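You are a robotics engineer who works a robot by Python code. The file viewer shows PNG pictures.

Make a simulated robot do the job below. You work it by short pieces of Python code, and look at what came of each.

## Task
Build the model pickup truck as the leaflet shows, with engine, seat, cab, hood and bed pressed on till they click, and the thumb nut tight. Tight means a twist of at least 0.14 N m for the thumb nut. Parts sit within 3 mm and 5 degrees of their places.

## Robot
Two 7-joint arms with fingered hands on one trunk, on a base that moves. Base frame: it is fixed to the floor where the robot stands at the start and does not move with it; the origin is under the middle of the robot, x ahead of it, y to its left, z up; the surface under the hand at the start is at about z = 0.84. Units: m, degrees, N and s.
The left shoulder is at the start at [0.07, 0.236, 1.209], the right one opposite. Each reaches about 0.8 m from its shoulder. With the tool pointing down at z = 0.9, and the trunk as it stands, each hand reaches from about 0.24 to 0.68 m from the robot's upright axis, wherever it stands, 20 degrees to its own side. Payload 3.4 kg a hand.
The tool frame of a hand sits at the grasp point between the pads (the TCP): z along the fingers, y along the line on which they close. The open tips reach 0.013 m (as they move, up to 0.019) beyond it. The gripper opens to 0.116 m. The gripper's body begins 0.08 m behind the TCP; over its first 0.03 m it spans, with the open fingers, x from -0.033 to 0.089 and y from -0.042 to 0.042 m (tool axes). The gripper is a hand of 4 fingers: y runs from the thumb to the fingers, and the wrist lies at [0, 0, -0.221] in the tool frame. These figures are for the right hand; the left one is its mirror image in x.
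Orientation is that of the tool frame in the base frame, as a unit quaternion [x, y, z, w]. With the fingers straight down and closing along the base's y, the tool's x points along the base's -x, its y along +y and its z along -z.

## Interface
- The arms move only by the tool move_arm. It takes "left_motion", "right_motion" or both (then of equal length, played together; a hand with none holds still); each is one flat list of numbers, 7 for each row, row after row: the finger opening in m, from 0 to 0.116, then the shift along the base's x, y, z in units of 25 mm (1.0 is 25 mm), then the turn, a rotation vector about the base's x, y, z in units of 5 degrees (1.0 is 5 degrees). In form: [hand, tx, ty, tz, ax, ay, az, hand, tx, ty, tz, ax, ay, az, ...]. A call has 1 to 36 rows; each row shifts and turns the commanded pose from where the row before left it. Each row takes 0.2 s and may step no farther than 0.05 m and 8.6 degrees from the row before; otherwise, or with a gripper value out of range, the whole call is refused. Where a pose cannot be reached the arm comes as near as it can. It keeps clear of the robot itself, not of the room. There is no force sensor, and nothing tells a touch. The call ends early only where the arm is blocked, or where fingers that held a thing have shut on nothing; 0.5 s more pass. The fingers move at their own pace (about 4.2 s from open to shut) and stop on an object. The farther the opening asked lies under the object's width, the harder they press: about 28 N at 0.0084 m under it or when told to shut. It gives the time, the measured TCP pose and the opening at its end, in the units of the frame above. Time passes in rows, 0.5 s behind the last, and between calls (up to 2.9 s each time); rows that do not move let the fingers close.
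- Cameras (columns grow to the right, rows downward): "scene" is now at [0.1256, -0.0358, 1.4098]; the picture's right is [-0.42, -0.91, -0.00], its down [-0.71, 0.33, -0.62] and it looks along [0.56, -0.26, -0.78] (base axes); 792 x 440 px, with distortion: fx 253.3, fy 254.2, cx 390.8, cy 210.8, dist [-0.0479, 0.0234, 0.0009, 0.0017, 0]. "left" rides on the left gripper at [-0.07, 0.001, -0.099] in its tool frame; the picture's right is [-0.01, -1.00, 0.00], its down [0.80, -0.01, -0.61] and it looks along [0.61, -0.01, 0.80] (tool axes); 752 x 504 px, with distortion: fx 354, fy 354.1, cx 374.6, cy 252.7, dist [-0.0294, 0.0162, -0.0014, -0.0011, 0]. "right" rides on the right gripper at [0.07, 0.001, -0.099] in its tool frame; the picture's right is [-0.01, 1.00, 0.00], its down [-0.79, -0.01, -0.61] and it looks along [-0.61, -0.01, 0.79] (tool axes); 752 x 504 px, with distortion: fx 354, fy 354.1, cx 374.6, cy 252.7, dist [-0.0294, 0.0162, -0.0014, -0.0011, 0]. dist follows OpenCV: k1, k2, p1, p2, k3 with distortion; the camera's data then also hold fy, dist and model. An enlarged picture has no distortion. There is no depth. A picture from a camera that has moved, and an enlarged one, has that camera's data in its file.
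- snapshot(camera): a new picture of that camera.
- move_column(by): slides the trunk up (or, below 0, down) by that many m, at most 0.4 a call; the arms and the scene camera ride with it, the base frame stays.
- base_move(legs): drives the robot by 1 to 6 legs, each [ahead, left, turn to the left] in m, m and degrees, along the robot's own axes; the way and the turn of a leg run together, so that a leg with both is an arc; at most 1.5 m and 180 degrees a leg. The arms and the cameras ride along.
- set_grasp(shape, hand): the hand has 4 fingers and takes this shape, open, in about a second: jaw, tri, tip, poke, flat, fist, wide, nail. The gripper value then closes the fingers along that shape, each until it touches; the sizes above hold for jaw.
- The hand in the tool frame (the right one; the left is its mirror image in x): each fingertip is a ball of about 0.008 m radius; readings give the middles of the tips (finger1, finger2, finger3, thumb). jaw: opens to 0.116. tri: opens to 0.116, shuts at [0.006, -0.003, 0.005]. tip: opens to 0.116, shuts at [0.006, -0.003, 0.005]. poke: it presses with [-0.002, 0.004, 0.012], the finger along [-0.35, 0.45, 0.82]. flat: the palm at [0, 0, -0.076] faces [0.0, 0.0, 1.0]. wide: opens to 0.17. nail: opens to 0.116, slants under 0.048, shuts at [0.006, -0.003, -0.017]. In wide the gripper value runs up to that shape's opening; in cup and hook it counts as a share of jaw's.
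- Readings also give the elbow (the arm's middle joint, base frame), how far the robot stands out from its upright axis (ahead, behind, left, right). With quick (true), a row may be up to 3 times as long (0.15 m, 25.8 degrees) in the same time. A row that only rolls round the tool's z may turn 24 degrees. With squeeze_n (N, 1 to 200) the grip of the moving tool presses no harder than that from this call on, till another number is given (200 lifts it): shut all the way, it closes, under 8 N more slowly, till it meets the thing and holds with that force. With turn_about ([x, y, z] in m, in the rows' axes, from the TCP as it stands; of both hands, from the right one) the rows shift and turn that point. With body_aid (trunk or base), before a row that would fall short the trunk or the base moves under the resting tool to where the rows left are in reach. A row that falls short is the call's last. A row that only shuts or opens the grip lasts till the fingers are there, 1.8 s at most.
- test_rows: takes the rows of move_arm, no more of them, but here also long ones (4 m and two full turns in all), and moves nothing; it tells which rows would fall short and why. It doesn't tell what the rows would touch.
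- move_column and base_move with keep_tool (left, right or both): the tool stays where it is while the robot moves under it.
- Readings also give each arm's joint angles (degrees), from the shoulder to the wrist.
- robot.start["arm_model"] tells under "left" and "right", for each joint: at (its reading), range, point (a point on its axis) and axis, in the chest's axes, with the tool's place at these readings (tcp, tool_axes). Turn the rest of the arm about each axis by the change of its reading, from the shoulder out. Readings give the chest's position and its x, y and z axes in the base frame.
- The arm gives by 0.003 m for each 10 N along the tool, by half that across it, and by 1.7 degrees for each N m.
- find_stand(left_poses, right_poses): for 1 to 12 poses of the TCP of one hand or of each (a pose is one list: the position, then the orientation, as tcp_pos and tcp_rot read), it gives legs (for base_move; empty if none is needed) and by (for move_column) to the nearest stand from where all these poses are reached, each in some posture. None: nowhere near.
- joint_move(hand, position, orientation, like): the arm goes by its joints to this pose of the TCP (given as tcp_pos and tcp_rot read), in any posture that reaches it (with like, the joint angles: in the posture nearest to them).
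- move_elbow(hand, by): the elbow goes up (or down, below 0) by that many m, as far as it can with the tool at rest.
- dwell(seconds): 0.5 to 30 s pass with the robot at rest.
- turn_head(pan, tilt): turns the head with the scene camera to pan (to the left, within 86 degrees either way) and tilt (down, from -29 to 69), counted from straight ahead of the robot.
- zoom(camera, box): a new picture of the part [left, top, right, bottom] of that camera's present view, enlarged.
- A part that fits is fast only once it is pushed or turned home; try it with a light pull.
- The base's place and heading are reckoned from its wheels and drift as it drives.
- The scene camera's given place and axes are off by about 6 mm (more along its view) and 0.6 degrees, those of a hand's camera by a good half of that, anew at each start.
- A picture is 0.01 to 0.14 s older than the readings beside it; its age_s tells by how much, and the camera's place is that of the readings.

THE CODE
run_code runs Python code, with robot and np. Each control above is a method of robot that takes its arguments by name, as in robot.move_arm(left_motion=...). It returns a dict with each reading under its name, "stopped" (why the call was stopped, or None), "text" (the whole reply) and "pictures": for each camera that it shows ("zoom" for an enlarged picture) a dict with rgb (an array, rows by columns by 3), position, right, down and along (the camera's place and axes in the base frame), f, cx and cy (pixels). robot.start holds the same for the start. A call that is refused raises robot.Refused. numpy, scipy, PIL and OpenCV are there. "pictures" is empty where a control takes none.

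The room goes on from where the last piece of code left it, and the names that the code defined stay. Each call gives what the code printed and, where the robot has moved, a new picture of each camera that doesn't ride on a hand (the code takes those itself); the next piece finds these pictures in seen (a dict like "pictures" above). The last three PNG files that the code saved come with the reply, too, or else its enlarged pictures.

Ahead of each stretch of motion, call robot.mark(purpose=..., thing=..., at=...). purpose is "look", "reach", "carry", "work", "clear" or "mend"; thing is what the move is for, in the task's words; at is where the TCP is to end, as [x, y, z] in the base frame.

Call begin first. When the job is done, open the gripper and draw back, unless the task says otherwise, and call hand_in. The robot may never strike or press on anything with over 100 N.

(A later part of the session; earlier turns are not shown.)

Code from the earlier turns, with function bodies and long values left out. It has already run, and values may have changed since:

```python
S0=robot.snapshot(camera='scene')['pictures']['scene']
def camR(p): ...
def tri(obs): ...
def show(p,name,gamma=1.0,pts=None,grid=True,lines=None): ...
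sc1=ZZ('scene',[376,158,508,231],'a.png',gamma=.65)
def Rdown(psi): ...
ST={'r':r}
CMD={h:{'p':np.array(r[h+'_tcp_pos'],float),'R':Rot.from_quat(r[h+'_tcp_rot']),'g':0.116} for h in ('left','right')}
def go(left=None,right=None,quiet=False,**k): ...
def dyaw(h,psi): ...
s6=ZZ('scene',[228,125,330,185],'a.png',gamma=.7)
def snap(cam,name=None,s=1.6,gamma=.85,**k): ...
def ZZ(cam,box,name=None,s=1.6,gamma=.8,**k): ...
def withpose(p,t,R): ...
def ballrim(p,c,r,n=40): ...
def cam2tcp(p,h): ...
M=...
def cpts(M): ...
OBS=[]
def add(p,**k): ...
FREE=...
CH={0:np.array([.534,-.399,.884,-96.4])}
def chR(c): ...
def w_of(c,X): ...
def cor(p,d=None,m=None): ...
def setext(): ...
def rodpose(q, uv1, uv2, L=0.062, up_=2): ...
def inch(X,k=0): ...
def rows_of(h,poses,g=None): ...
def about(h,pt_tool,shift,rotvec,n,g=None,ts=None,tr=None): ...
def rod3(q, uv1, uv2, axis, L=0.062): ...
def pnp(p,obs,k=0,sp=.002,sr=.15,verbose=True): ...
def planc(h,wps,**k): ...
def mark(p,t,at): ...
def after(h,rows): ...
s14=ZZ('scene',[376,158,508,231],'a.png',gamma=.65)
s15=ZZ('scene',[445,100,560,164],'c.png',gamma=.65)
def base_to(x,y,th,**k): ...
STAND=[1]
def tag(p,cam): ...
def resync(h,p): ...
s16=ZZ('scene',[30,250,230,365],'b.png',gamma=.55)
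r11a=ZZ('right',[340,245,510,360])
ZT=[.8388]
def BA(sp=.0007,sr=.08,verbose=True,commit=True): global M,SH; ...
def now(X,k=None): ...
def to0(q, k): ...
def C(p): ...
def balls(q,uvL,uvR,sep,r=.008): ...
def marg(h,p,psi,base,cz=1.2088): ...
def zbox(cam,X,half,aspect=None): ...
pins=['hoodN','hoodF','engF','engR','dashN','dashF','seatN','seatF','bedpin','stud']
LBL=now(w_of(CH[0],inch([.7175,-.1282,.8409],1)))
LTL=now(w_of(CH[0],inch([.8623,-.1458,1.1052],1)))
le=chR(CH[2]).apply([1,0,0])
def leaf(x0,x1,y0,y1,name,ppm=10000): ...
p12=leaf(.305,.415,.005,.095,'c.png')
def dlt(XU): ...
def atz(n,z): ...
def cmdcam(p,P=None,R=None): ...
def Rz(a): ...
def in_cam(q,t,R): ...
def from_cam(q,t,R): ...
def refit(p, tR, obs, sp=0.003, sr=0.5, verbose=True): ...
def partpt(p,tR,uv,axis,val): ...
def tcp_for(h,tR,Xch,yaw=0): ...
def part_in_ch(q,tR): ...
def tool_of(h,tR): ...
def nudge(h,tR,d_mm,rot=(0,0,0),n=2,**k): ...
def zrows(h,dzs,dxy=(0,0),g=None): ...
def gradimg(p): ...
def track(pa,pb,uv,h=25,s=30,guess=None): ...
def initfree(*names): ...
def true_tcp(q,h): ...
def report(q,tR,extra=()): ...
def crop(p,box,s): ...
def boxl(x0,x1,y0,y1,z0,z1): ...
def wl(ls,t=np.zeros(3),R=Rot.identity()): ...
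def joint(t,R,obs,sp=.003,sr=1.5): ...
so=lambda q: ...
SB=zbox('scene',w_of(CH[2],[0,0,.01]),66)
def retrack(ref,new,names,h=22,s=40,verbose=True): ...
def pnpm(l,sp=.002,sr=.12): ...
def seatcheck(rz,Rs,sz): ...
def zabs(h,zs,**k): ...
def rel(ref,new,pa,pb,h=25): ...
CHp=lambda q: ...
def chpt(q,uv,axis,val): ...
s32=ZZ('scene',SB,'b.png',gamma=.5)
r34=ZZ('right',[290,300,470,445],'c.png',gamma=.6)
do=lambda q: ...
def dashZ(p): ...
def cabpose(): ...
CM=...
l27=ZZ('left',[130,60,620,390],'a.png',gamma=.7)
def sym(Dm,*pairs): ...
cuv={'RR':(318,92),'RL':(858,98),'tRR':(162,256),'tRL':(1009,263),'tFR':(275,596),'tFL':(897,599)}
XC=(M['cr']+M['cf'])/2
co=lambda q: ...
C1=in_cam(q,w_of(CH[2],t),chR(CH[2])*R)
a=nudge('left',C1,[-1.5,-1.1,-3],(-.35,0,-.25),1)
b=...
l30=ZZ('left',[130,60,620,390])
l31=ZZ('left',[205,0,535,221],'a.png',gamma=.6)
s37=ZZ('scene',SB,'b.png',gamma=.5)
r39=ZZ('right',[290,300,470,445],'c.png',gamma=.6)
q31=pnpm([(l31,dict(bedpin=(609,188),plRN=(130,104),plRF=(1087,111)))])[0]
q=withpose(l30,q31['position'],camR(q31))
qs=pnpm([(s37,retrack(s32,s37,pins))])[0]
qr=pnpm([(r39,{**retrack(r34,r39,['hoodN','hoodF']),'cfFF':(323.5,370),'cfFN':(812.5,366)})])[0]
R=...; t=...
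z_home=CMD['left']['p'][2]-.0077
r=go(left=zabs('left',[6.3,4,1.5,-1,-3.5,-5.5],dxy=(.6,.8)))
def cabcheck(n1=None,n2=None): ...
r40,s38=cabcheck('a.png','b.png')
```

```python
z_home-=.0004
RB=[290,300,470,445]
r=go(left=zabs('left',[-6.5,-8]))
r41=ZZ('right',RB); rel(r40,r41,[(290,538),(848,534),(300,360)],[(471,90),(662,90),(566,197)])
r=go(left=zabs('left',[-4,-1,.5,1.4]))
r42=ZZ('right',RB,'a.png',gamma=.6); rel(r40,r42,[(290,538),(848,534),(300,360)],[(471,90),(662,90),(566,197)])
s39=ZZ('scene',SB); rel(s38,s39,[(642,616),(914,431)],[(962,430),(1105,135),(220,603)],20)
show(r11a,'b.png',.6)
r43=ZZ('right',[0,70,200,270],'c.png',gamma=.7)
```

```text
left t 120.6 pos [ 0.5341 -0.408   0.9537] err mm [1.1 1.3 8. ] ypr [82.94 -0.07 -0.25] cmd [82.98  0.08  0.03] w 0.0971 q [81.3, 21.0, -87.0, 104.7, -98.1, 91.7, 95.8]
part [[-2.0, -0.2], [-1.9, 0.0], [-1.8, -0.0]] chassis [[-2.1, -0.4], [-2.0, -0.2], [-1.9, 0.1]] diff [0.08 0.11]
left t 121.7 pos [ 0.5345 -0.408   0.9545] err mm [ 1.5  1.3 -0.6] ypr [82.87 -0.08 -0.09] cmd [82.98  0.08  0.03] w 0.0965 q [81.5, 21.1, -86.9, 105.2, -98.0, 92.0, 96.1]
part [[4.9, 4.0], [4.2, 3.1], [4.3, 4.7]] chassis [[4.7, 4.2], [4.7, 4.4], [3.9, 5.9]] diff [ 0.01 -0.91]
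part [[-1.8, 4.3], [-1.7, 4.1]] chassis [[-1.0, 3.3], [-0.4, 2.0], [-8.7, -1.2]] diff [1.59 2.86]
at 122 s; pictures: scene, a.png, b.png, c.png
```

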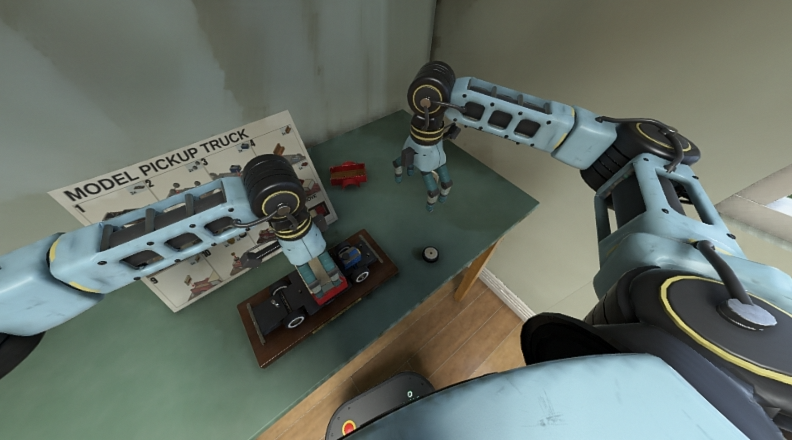

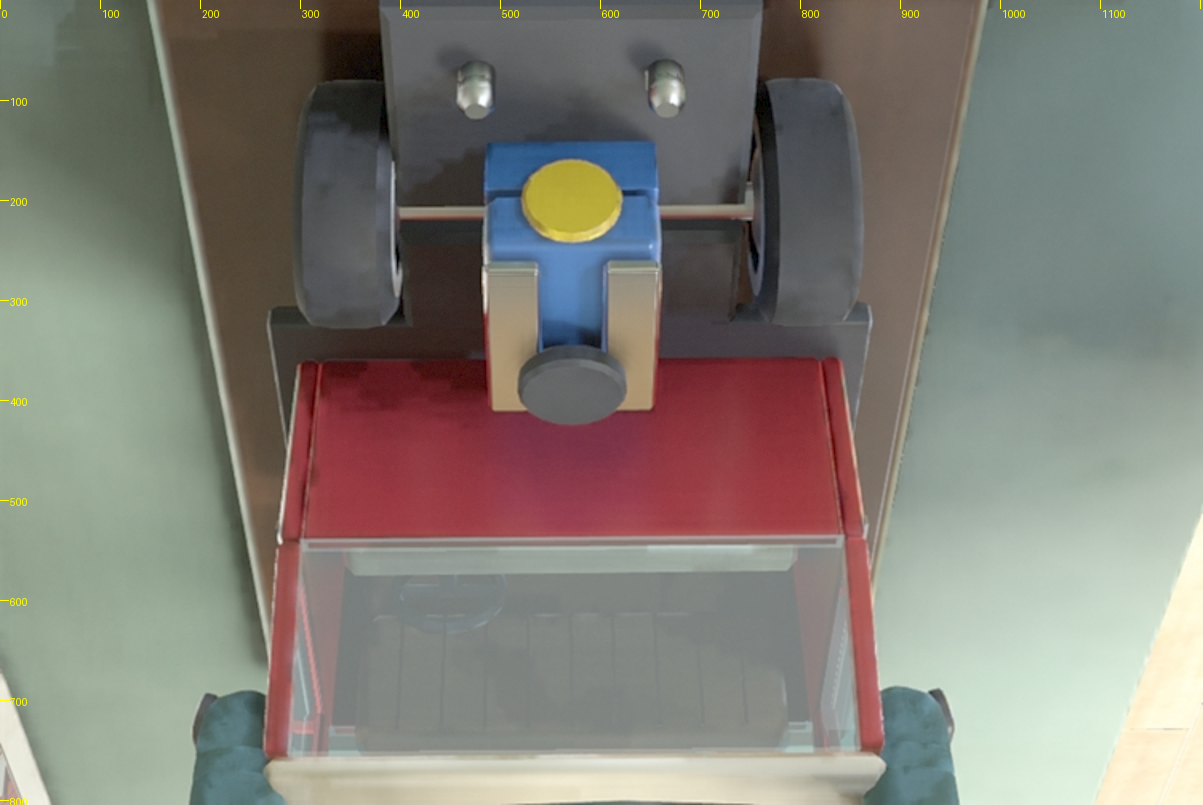

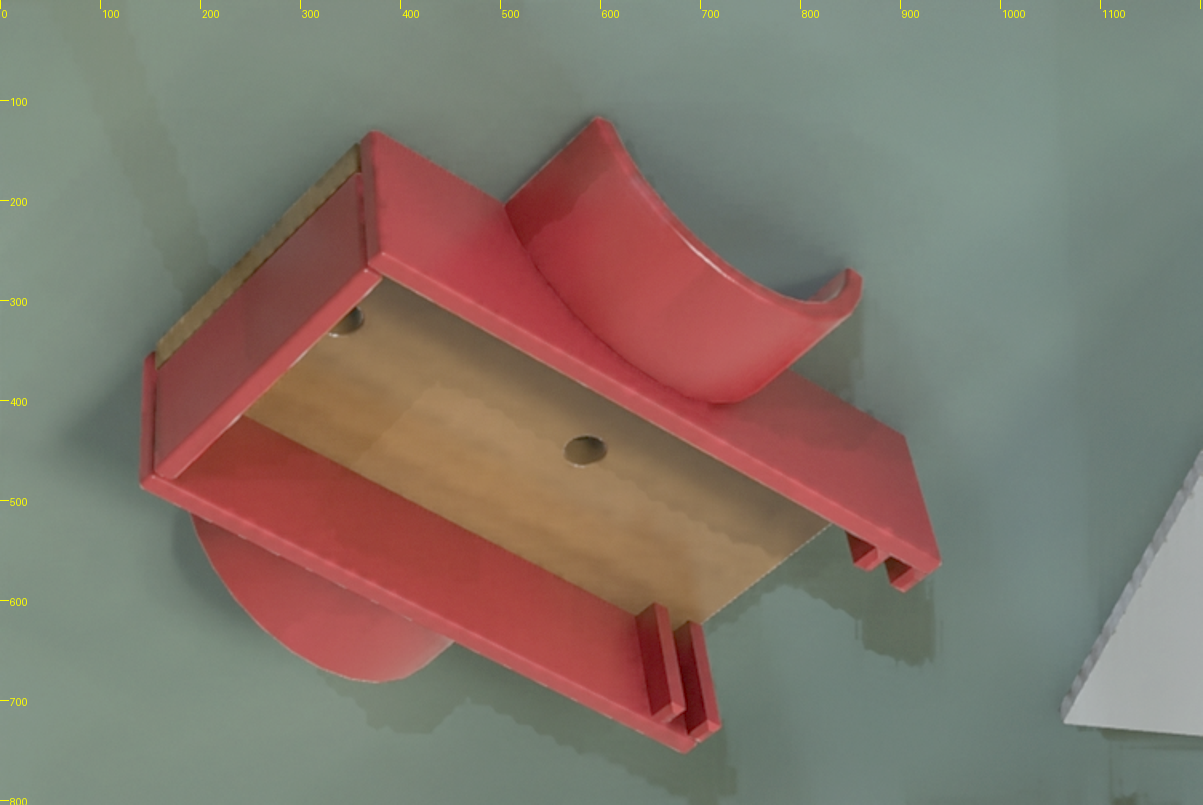

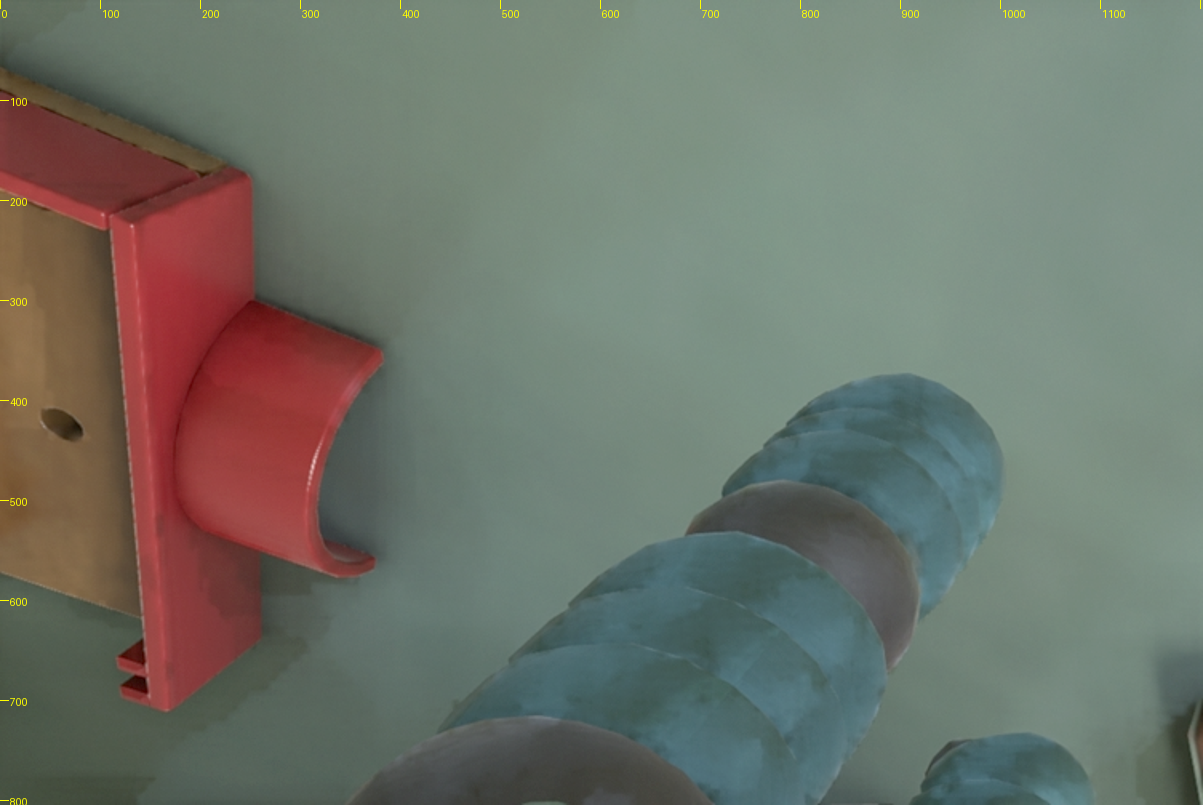

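```python
add(r42,**retrack(r34,r42,['hoodN','hoodF']))
add(r11a,t_bFN=(374,130),t_bRN=(905,434),bTRN=(941,564),bhole=(585.5,451.5),bTFF=(141,484))
add(r43,t_bFN=(250,174),t_bRN=(260,638),bTRN=(168,711),bhole=(62,425))
add(s15,t_bFN=(403,402),bTFF=(412,243)); add(s14,**{n:track(sc1,s14,(u,v),16)[0] for p,n,u,v in list(OBS) if p is sc1 and n in('stud','bedpin','seatN','dashF','engF')})
add(s6,t_hFN=(541,543),t_hFF=(565,420),t_hRN=(231,577),hTRN=(179,489),hTRF=(219,355),hstr=(497,384))
add(s16,t_hFN=(554,498),t_hFF=(594,345),hTRN=(154,575),hTRF=(221,407),hstr=(480,393))
initfree('t_bFN','t_bRN','bTRN','bhole','bTFF','t_hFN','t_hFF','t_hRN','hTRN','hTRF','hstr'); BA(verbose=False)
W_={n:now(FREE[n]) for n in FREE}; zt=ZT[0]
d=W_['t_bFN']-W_['t_bRN']; byaw=np.degrees(np.arctan2(d[1],d[0])); bc_=np.r_[W_['bhole'][:2],zt]; print('bed',bc_,byaw)
for n in('t_bFN','t_bRN','bTRN','bhole','bTFF'): print(n,(Rz(byaw).inv().apply(W_[n]-bc_)*1e3).round(1))
B_=in_cam(C(r11a),bc_,Rz(byaw)); hz=W_['bhole'][2]-zt; tz=W_['bTRN'][2]-zt
print('hole2',partpt(r11a,B_,(343,321),2,hz)*1e3,'hole edge',partpt(r11a,B_,(607,451),2,hz)*1e3,'fender top',partpt(r11a,B_,(640,374),1,-.03)*1e3,partpt(r11a,B_,(506,205),1,-.03)*1e3,partpt(r11a,B_,(598,117),2,0)*1e3)
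print('ribs',[(partpt(r11a,B_,uv,2,tz)*1e3).round(1) for uv in((673,704),(685,711),(709,721),(721,727),(684,753),(651,716))])
d=W_['t_hFN']-W_['t_hRN']; hyaw=np.degrees(np.arctan2(d[1],d[0])); hc_=np.r_[((W_['t_hFN']+W_['t_hFF'])/2)[:2],zt]; print('hood',hc_,hyaw)
for n in('t_hFN','t_hFF','t_hRN','hTRN','hTRF','hstr'): print(n,(Rz(hyaw).inv().apply(W_[n]-hc_)*1e3).round(1))
H_=in_cam(C(s6),hc_,Rz(hyaw)); print('fender top',partpt(s6,H_,(335,505),1,-.03)*1e3,partpt(s6,H_,(246,626),2,0)*1e3,partpt(s6,H_,(445,604),2,0)*1e3)
print('leaf TR',tri([(C(S0),451,58),(C(s15),96,0)])[0] if False else LTL+le*.42,'BR',LBL+le*.42)
p7=leaf(.205,.315,.085,.18,'a.png'); p8=leaf(.305,.415,.085,.18,'b.png'); p11=leaf(.205,.315,.005,.095,'c.png')
```

```text
hoodF [475.6 109.8] 0.97; hoodN [667.5 107.9] 0.94; cost 219.2 rms px 0.95 n 336 table 0.8389826573617132
bed [ 0.7888 -0.6665  0.839 ] -124.36912275902857
t_bFN [ 65.4 -28.6   0.3]
t_bRN [-45.7 -28.6   0.3]
bTRN [-44.2 -29.3  28.7]
bhole [0.  0.  7.2]
bTFF [65.6 30.3 27. ]
hole2 [49.3953  0.0224  7.2252] hole edge [-2.7494 -2.0692  7.2252] fender top [ 18.1654 -30.      24.6059] [ 41.2773 -30.       2.4633] [ 39.7937 -49.7339   0.    ]
ribs [array([-33.8,  20.9,  28.7]), array([-36.7,  21.1,  28.7]), array([-41.7,  20.7,  28.7]), array([-44.4,  20.7,  28.7]), array([-44.1,  29.5,  28.7]), array([-33. ,  25.3,  28.7])]
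hood [0.8945 0.0532 0.839 ] -105.47355093751506
t_hFN [ -0.2 -28.    0.3]
t_hFF [ 0.2 28.   0.2]
t_hRN [-85.6 -28.    0.2]
hTRN [-86.1 -26.   32.1]
hTRF [-84.3  28.9  34.2]
hstr [-2.8  0.5 35.6]
fender top [-47.1929 -30.      23.6245] [-77.801  -49.2345   0.    ] [-23.8795 -49.27     0.    ]
leaf TR [ 0.8117 -0.5662  1.1052] BR [ 0.667  -0.5479  0.8409]
at 122 s; pictures: a.png, b.png, c.png
```

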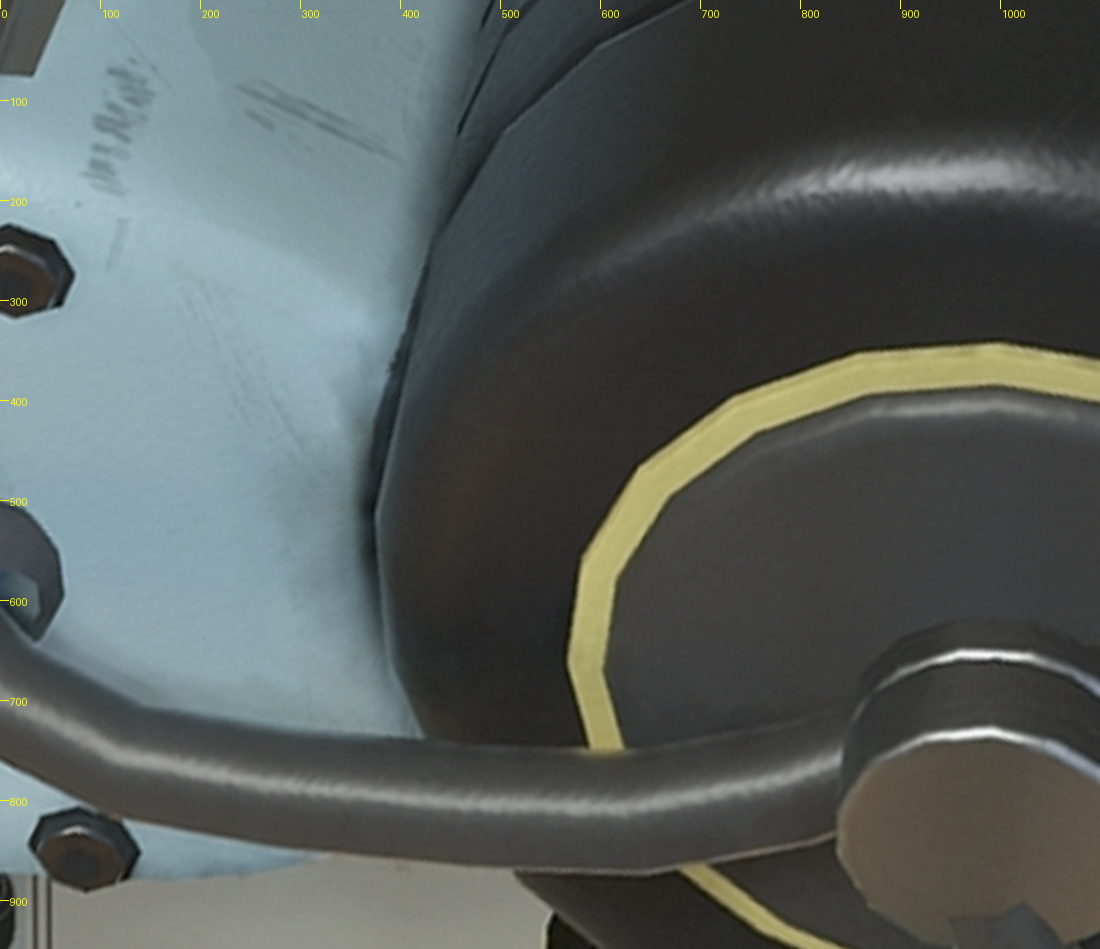

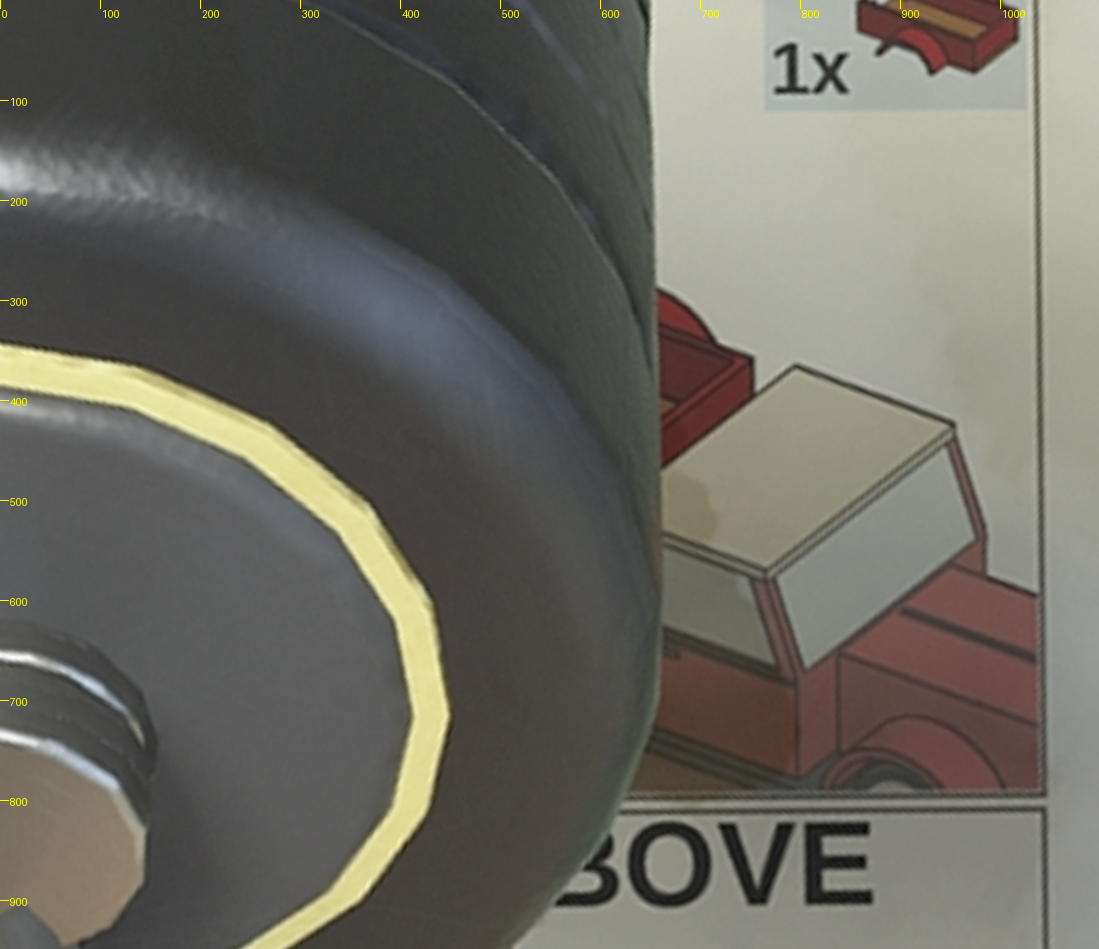

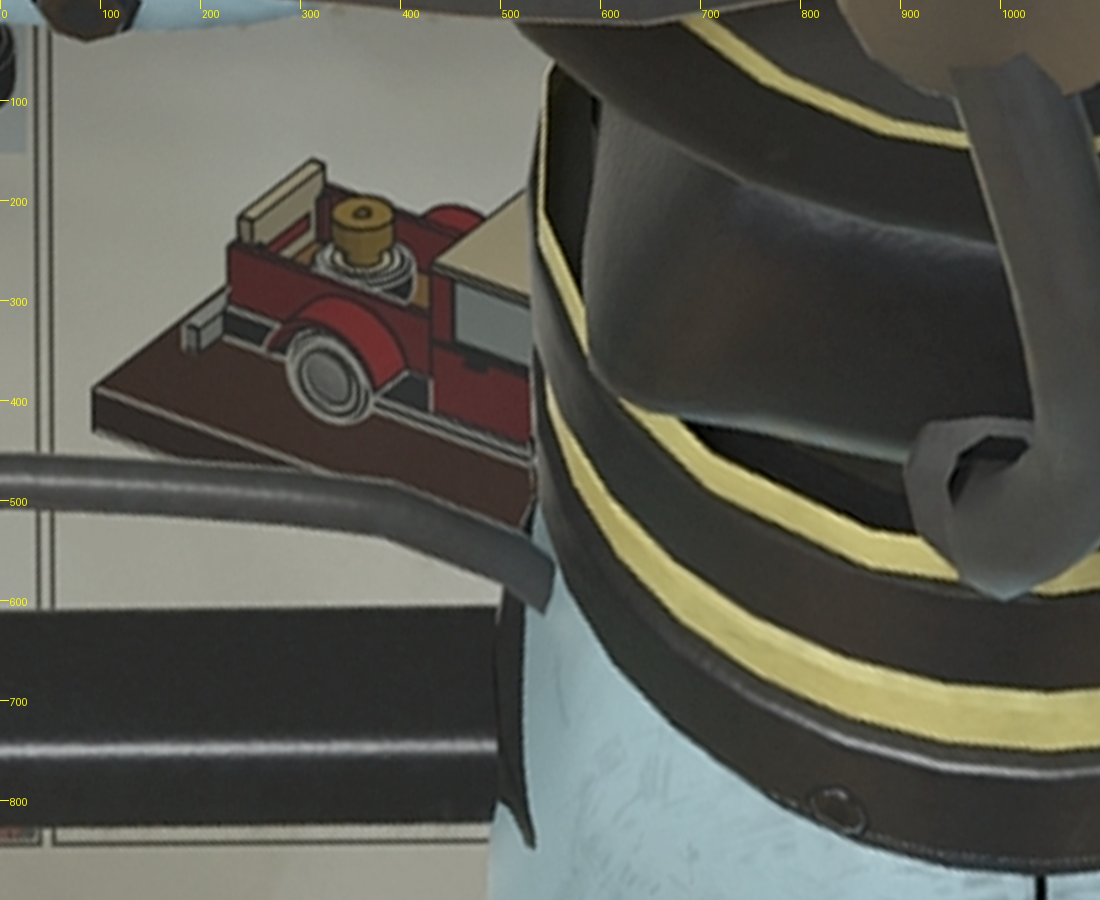

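```python
F2=(.30,-.27,-8.)
def pre_base(X,psi,B):
    x0,y0,t0=ST['r']['robot x, y, heading']; return Rz(t0-B[2]).apply(np.array(X)-[B[0],B[1],0])+[x0,y0,0],psi+t0-B[2]
Th=hc_+Rz(hyaw).apply([-.0508,0,.0285+.005]); Tb=bc_+Rz(byaw).apply([.015,0,.0275+.005])
mark('clear','cab',CMD['left']['p']+[0,0,.03])
pre=np.array([[.108,0,0,-.05,0,0,0]]+[[.108,0,0,0,0,0,0]]*3+[[.108,0,0,.35,0,0,0],[.108,0,0,.9,0,0,0]])
r=go(left=pre); r44=ZZ('right',RB,'a.png',gamma=.6); rel(r40,r44,[(290,538),(848,534),(300,360)],[(471,90),(662,90),(566,197)])
mark('reach','hood',Th)
PL,pl=pre_base([.80,.11,.97],hyaw+180,F2); PR,pr_=pre_base([.74,-.71,.97],byaw+180,F2); print(PL,pl,PR,pr_)
c=CMD['left']['p']
ll=planc('left',[(c+[.005,.04,.012],0),([.60,-.15,.99],dyaw('left',pl)*.6),(PL,dyaw('left',pl)),Rdown(pl)],g=.074,cut=.05)
rr=planc('right',[(PR,dyaw('right',pr_)),Rdown(pr_)],g=.074,n=len(ll))
r=go(ll,rr); assert not r['stopped']
p7=leaf(.205,.315,.085,.18,'b.png'); p11=leaf(.205,.315,.005,.095,'c.png')
```

```text
left t 123.4 pos [ 0.5341 -0.4079  0.9856] err mm [1.1 1.4 0.5] ypr [82.87 -0.08 -0.09] cmd [82.98  0.08  0.03] w 0.1075 q [84.1, 20.9, -84.1, 105.5, -94.7, 94.9, 96.5]
part [[1.9, 3.7], [1.3, 2.9], [1.7, 3.4]] chassis [[1.7, 4.0], [1.4, 4.0], [2.7, 4.8]] diff [-0.31 -0.92]
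[ 0.7222 -0.0125  0.97  ] 63.02644906248494 [ 0.4999 -0.8041  0.97  ] 44.13087724097143
left t 127.7 pos [ 0.7227 -0.0107  0.9695] err mm [ 0.5  1.8 -0.5] ypr [63.19 -0.1   0.06] cmd [63.03  0.   -0.  ] w 0.0762 q [77.4, 80.6, -78.7, 97.0, -92.4, 89.0, 8.9]
right t 127.7 pos [ 0.5019 -0.8027  0.9683] err mm [ 2.   1.4 -1.7] ypr [44.16  0.34  0.23] cmd [44.13  0.   -0.  ] w 0.0742 q [74.6, 64.9, -73.0, 89.7, -96.3, 93.0, 50.1]
at 128 s; pictures: scene, a.png, b.png, c.png
```

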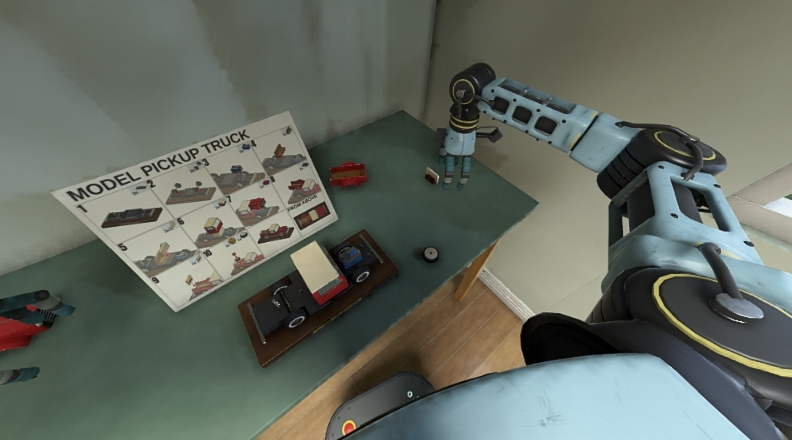

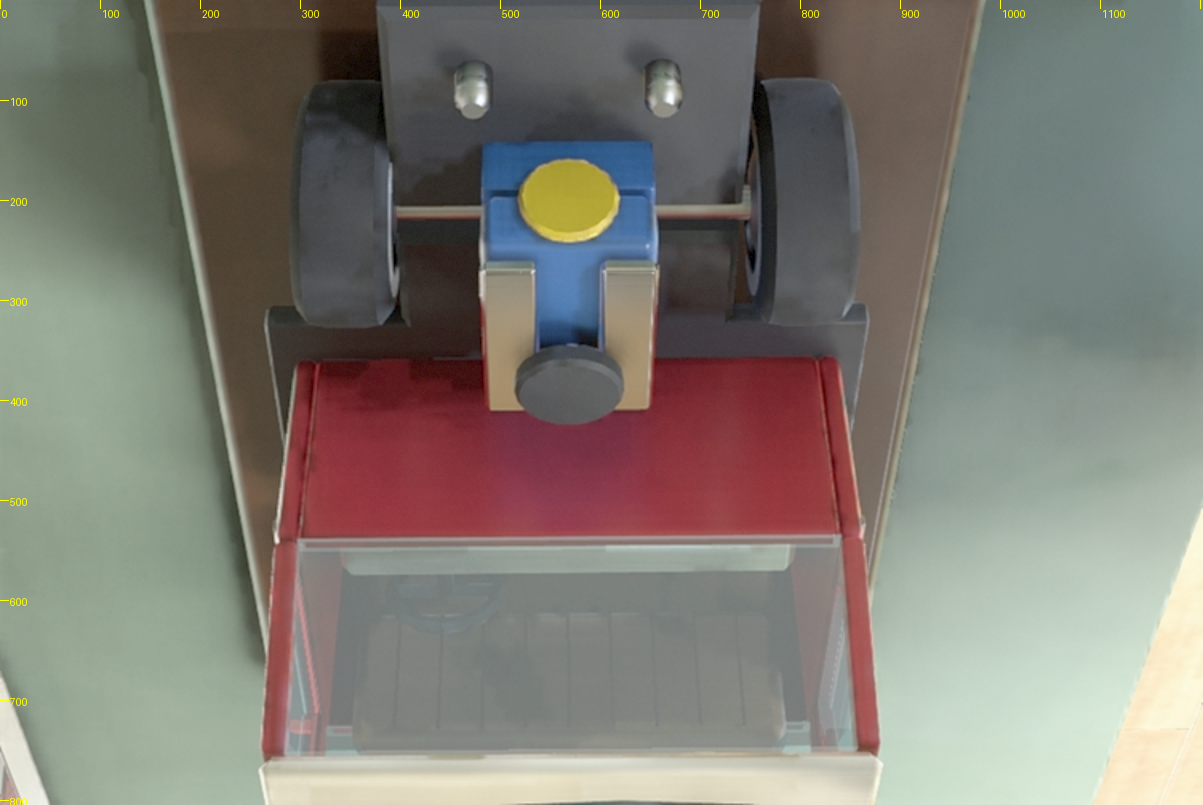

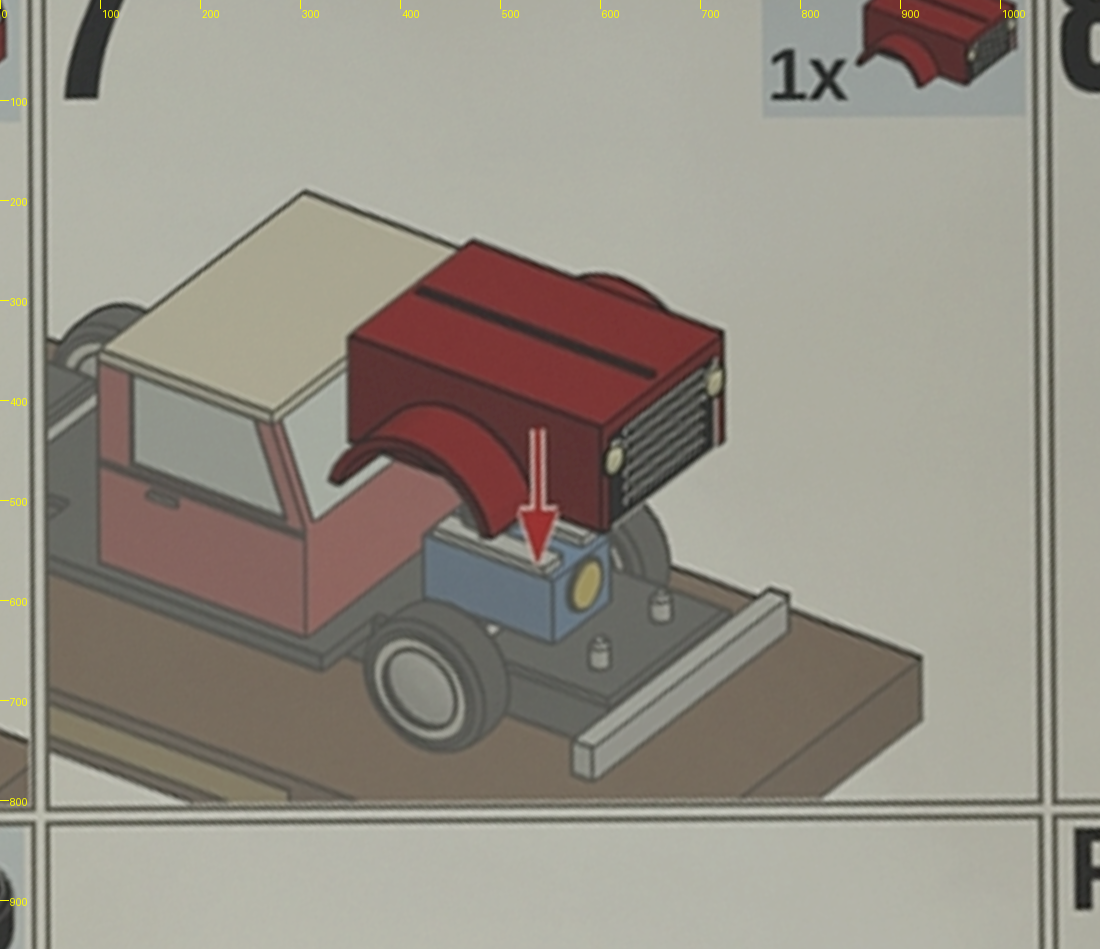

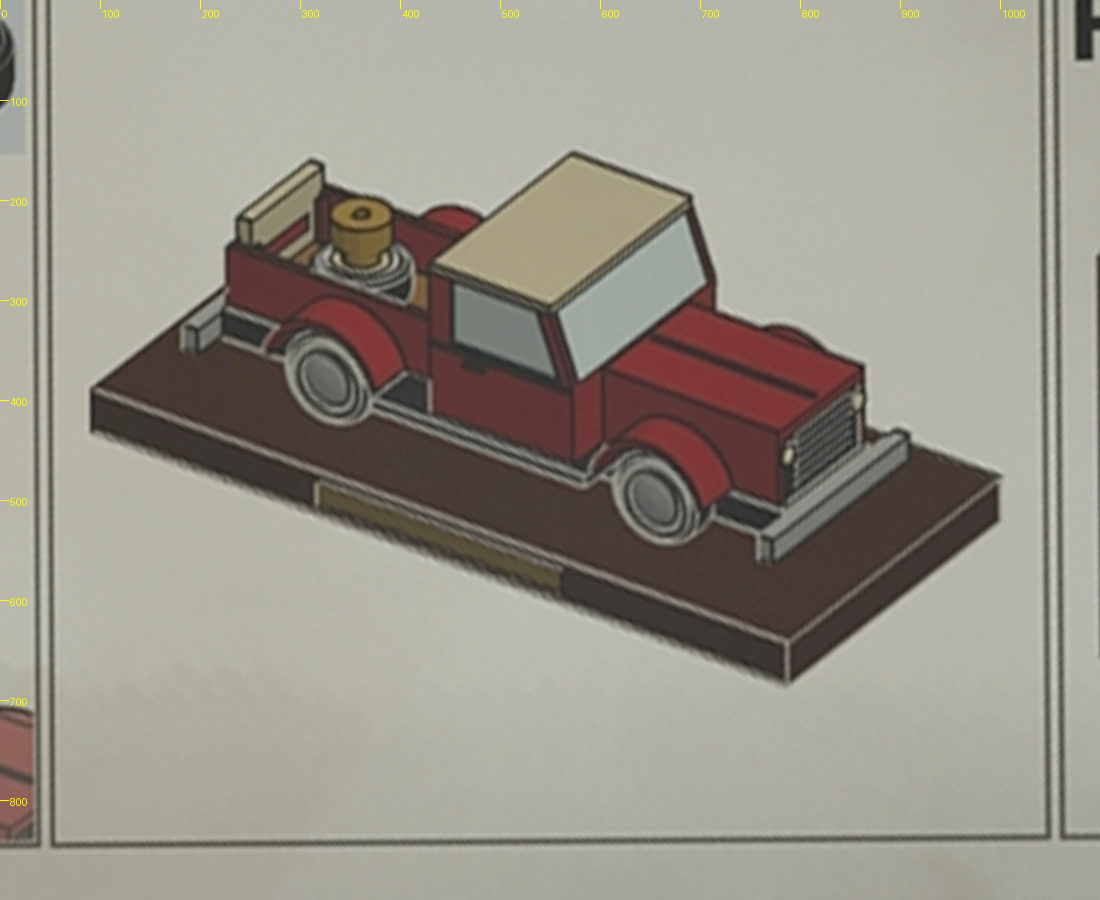

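```python
D=cpts(M)
b7=dlt([(D['hoodN'],(599,638)),(D['hoodF'],(660,592)),([.1018,-.014,0],(554,642)),([.0421,-.0493,0],(306,636)),([-.0265,-.0493,0],(100,560)),([-.0265,-.0493,.070],(99,348)),([-.0265,.0493,.070],(305,190)),(D['plFN'],(323,657)),([.1018,-.014,.021],(554,581))])
for hw_ in(.028,.029,.030): print(hw_,b7(603,531,y=-hw_),b7(603,427,y=-hw_),b7(349,336,y=-hw_),b7(724,331,y=hw_),b7(473,241,y=hw_))
a=p12[420:440,:,:].astype(float).mean(0); red=a[:,0]-a[:,1]; print('hood red',np.where(red[670:930]>30)[0][[0,-1]]+670,'bumper',[(x,int(a[x].mean())) for x in range(912,948,2)])
s40=ZZ('scene',SB); l32=snap('left'); r45=snap('right')
r=base_to(*F2); STAND[0]=3; CH[3]=CH[2].copy()
L8=snap('left','a.png',gamma=.7); R17=snap('right','b.png',gamma=.7); resync('left',L8); resync('right',R17)
s41=ZZ('scene',zbox('scene',CH[3][:3],100),'c.png',gamma=.5)
```

```text
res [ 0.8  1.5 -0.3 -0.9 -0.3  0.7  0.2 -0.1 -0.3  0.5 -0.1  0.1  0.2 -0.1  0.3 -1.2 -0.5 -0.5]
0.028 [128.7 -28.   55.2] [128.8 -28.   90.4] [ 42.  -28.   88.5] [132.2  28.   94.2] [45.3 28.  91.7]
0.029 [129.4 -29.   56. ] [129.5 -29.   91.2] [ 42.7 -29.   89.3] [131.5  29.   93.4] [44.6 29.  90.9]
0.03 [130.1 -30.   56.8] [130.2 -30.   92. ] [ 43.4 -30.   90.1] [130.8  30.   92.6] [43.9 30.  90.1]
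hood red [690 915] bumper [(912, 51), (914, 47), (916, 36), (918, 25), (920, 29), (922, 56), (924, 86), (926, 97), (928, 92), (930, 87), (932, 88), (934, 93), (936, 91), (938, 74), (940, 47), (942, 28), (944, 27), (946, 32)]
left t 129.8 pos [0.7985 0.1132 0.9719] err mm [ 3.5 -1.1  1.9] ypr [74.73  0.02 -0.16] cmd [74.63  0.   -0.  ] w 0.0762 q [77.4, 80.8, -78.6, 97.0, -92.0, 89.0, 8.7]
right t 129.8 pos [ 0.7397 -0.7092  0.97  ] err mm [ 3.2 -3.4  0. ] ypr [55.79  0.15  0.05] cmd [55.73  0.   -0.  ] w 0.0742 q [74.6, 65.1, -73.0, 89.9, -96.2, 92.9, 50.1]
[0.2957, -0.2666, -7.9] None
left [0.797  0.1124 0.9714] [74.8719 -0.0005 -0.1292] [0.7985 0.1132 0.9719] [74.7251  0.0215 -0.1606]
right [ 0.7404 -0.7112  0.9697] [55.7532  0.1454  0.0057] [ 0.7397 -0.7092  0.97  ] [55.7945  0.1549  0.0476]
at 130 s; pictures: scene, a.png, b.png, c.png
```

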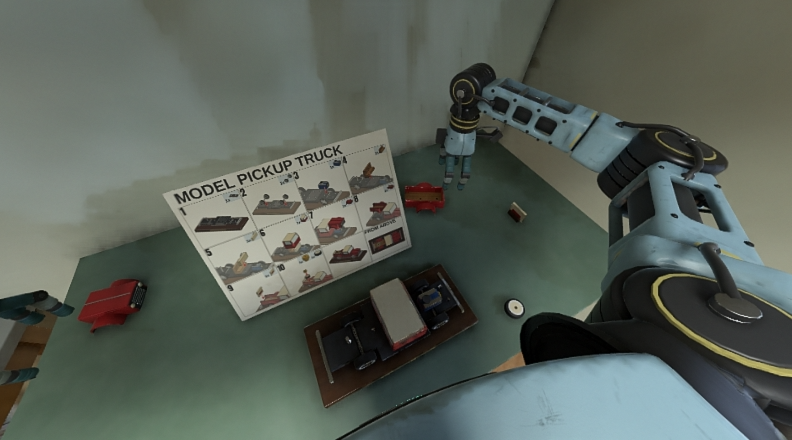

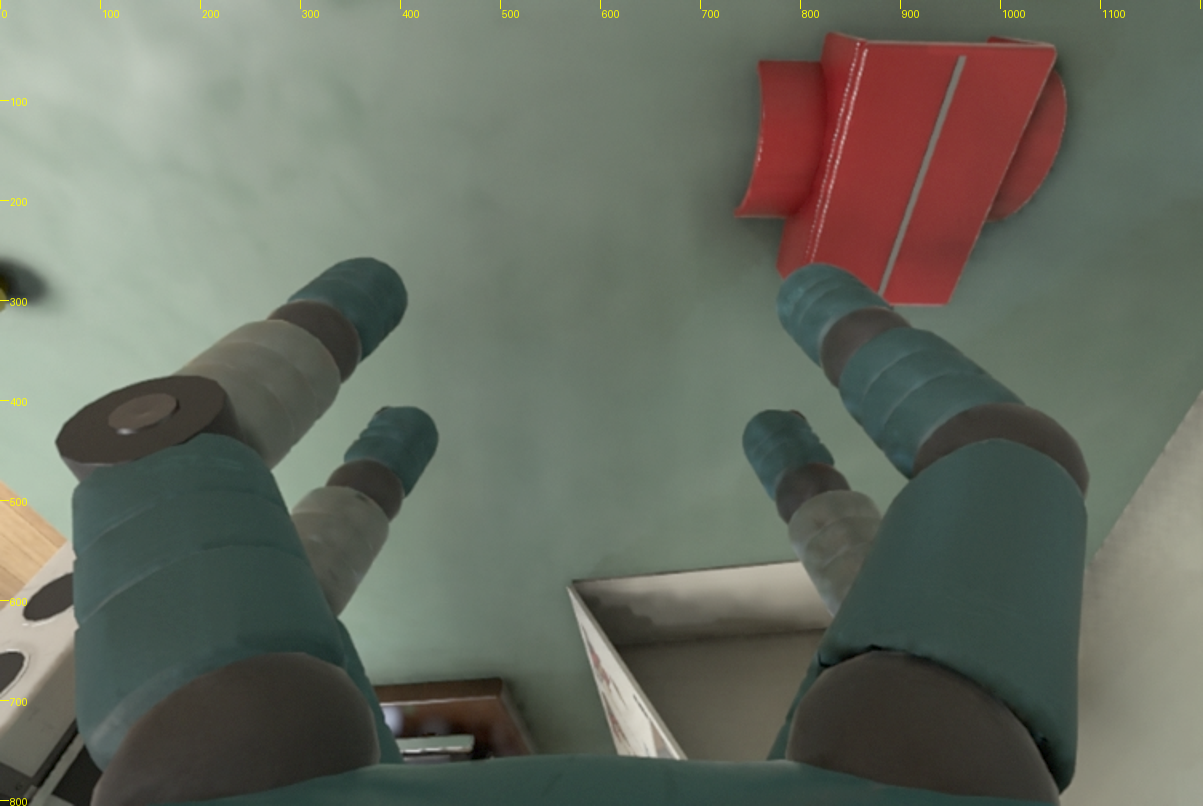

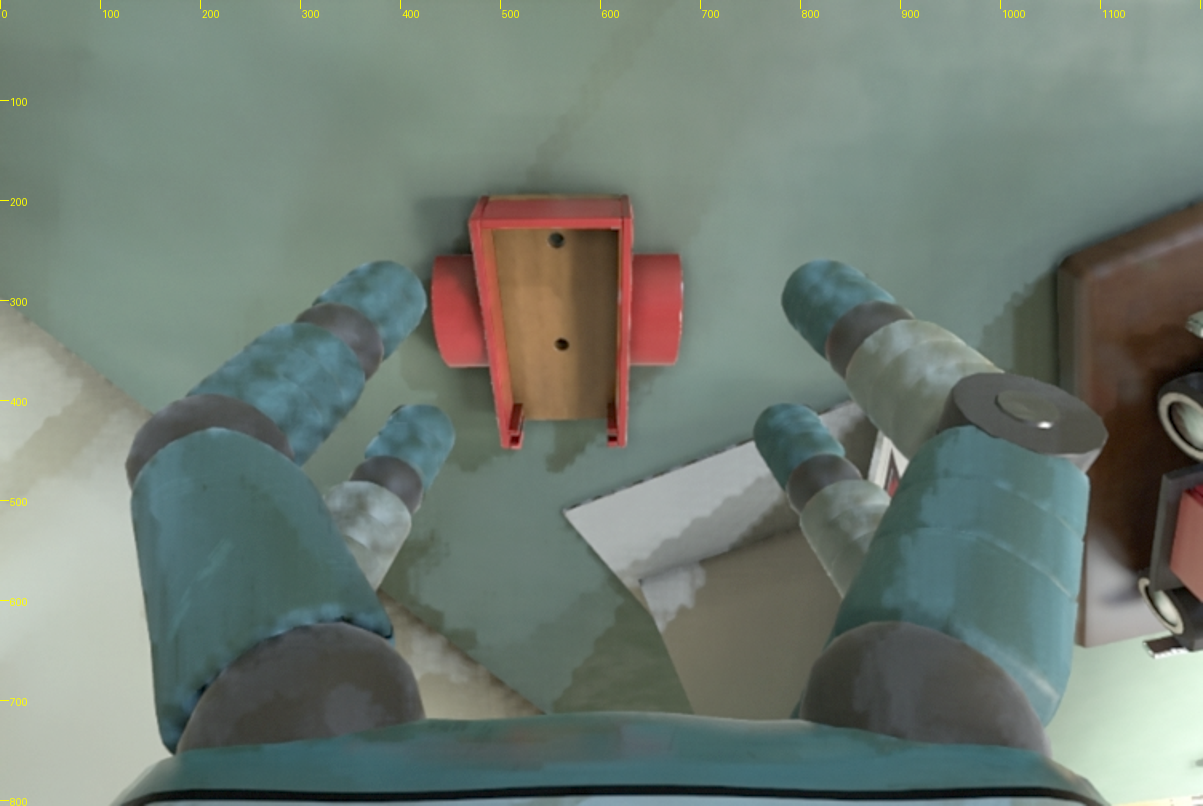

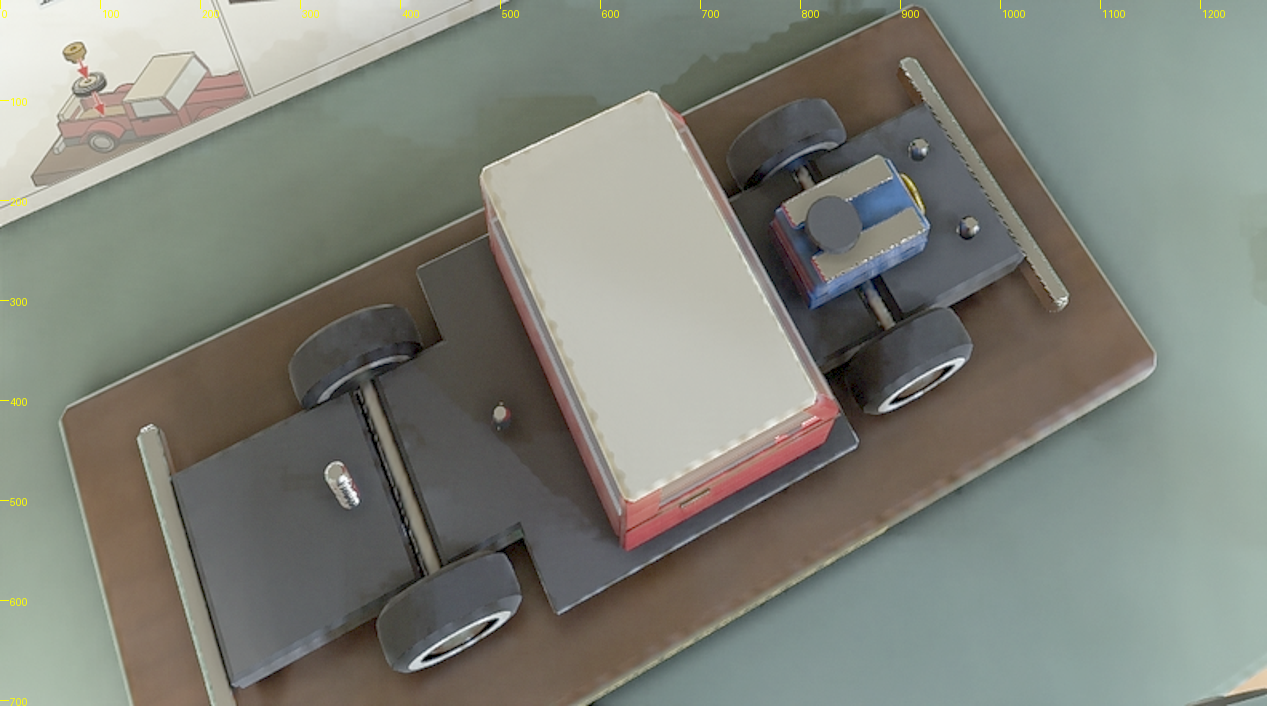

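```python
add(s41,stud=(336,470),bedpin=(499,411),hoodN=(970,225),hoodF=(919,147),plRF=(417,270),plRN=(559,612),plFN=(858,443))
BA(verbose=False); print(CH)
print(Th,Tb,hc_,hyaw,bc_,byaw)
S=snap('scene','a.png'); Lx=snap('left','b.png'); Rx=snap('right','c.png')
```

```text
cost 227.7 rms px 0.97 n 343 table 0.8389774074985428
{0: array([  0.5326,  -0.3987,   0.8869, -96.2603]), 1: array([  0.5356,  -0.4026,   0.8869, -96.405 ]), 2: array([  0.5346,  -0.4039,   0.8869, -96.7044]), 3: array([  0.5366,  -0.4037,   0.8868, -96.5799])}
[0.908  0.1022 0.8725] [ 0.7803 -0.6789  0.8715] [0.8945 0.0532 0.839 ] -105.47355093751506 [ 0.7888 -0.6665  0.839 ] -124.36912275902857
at 130 s; pictures: a.png, b.png, c.png
```

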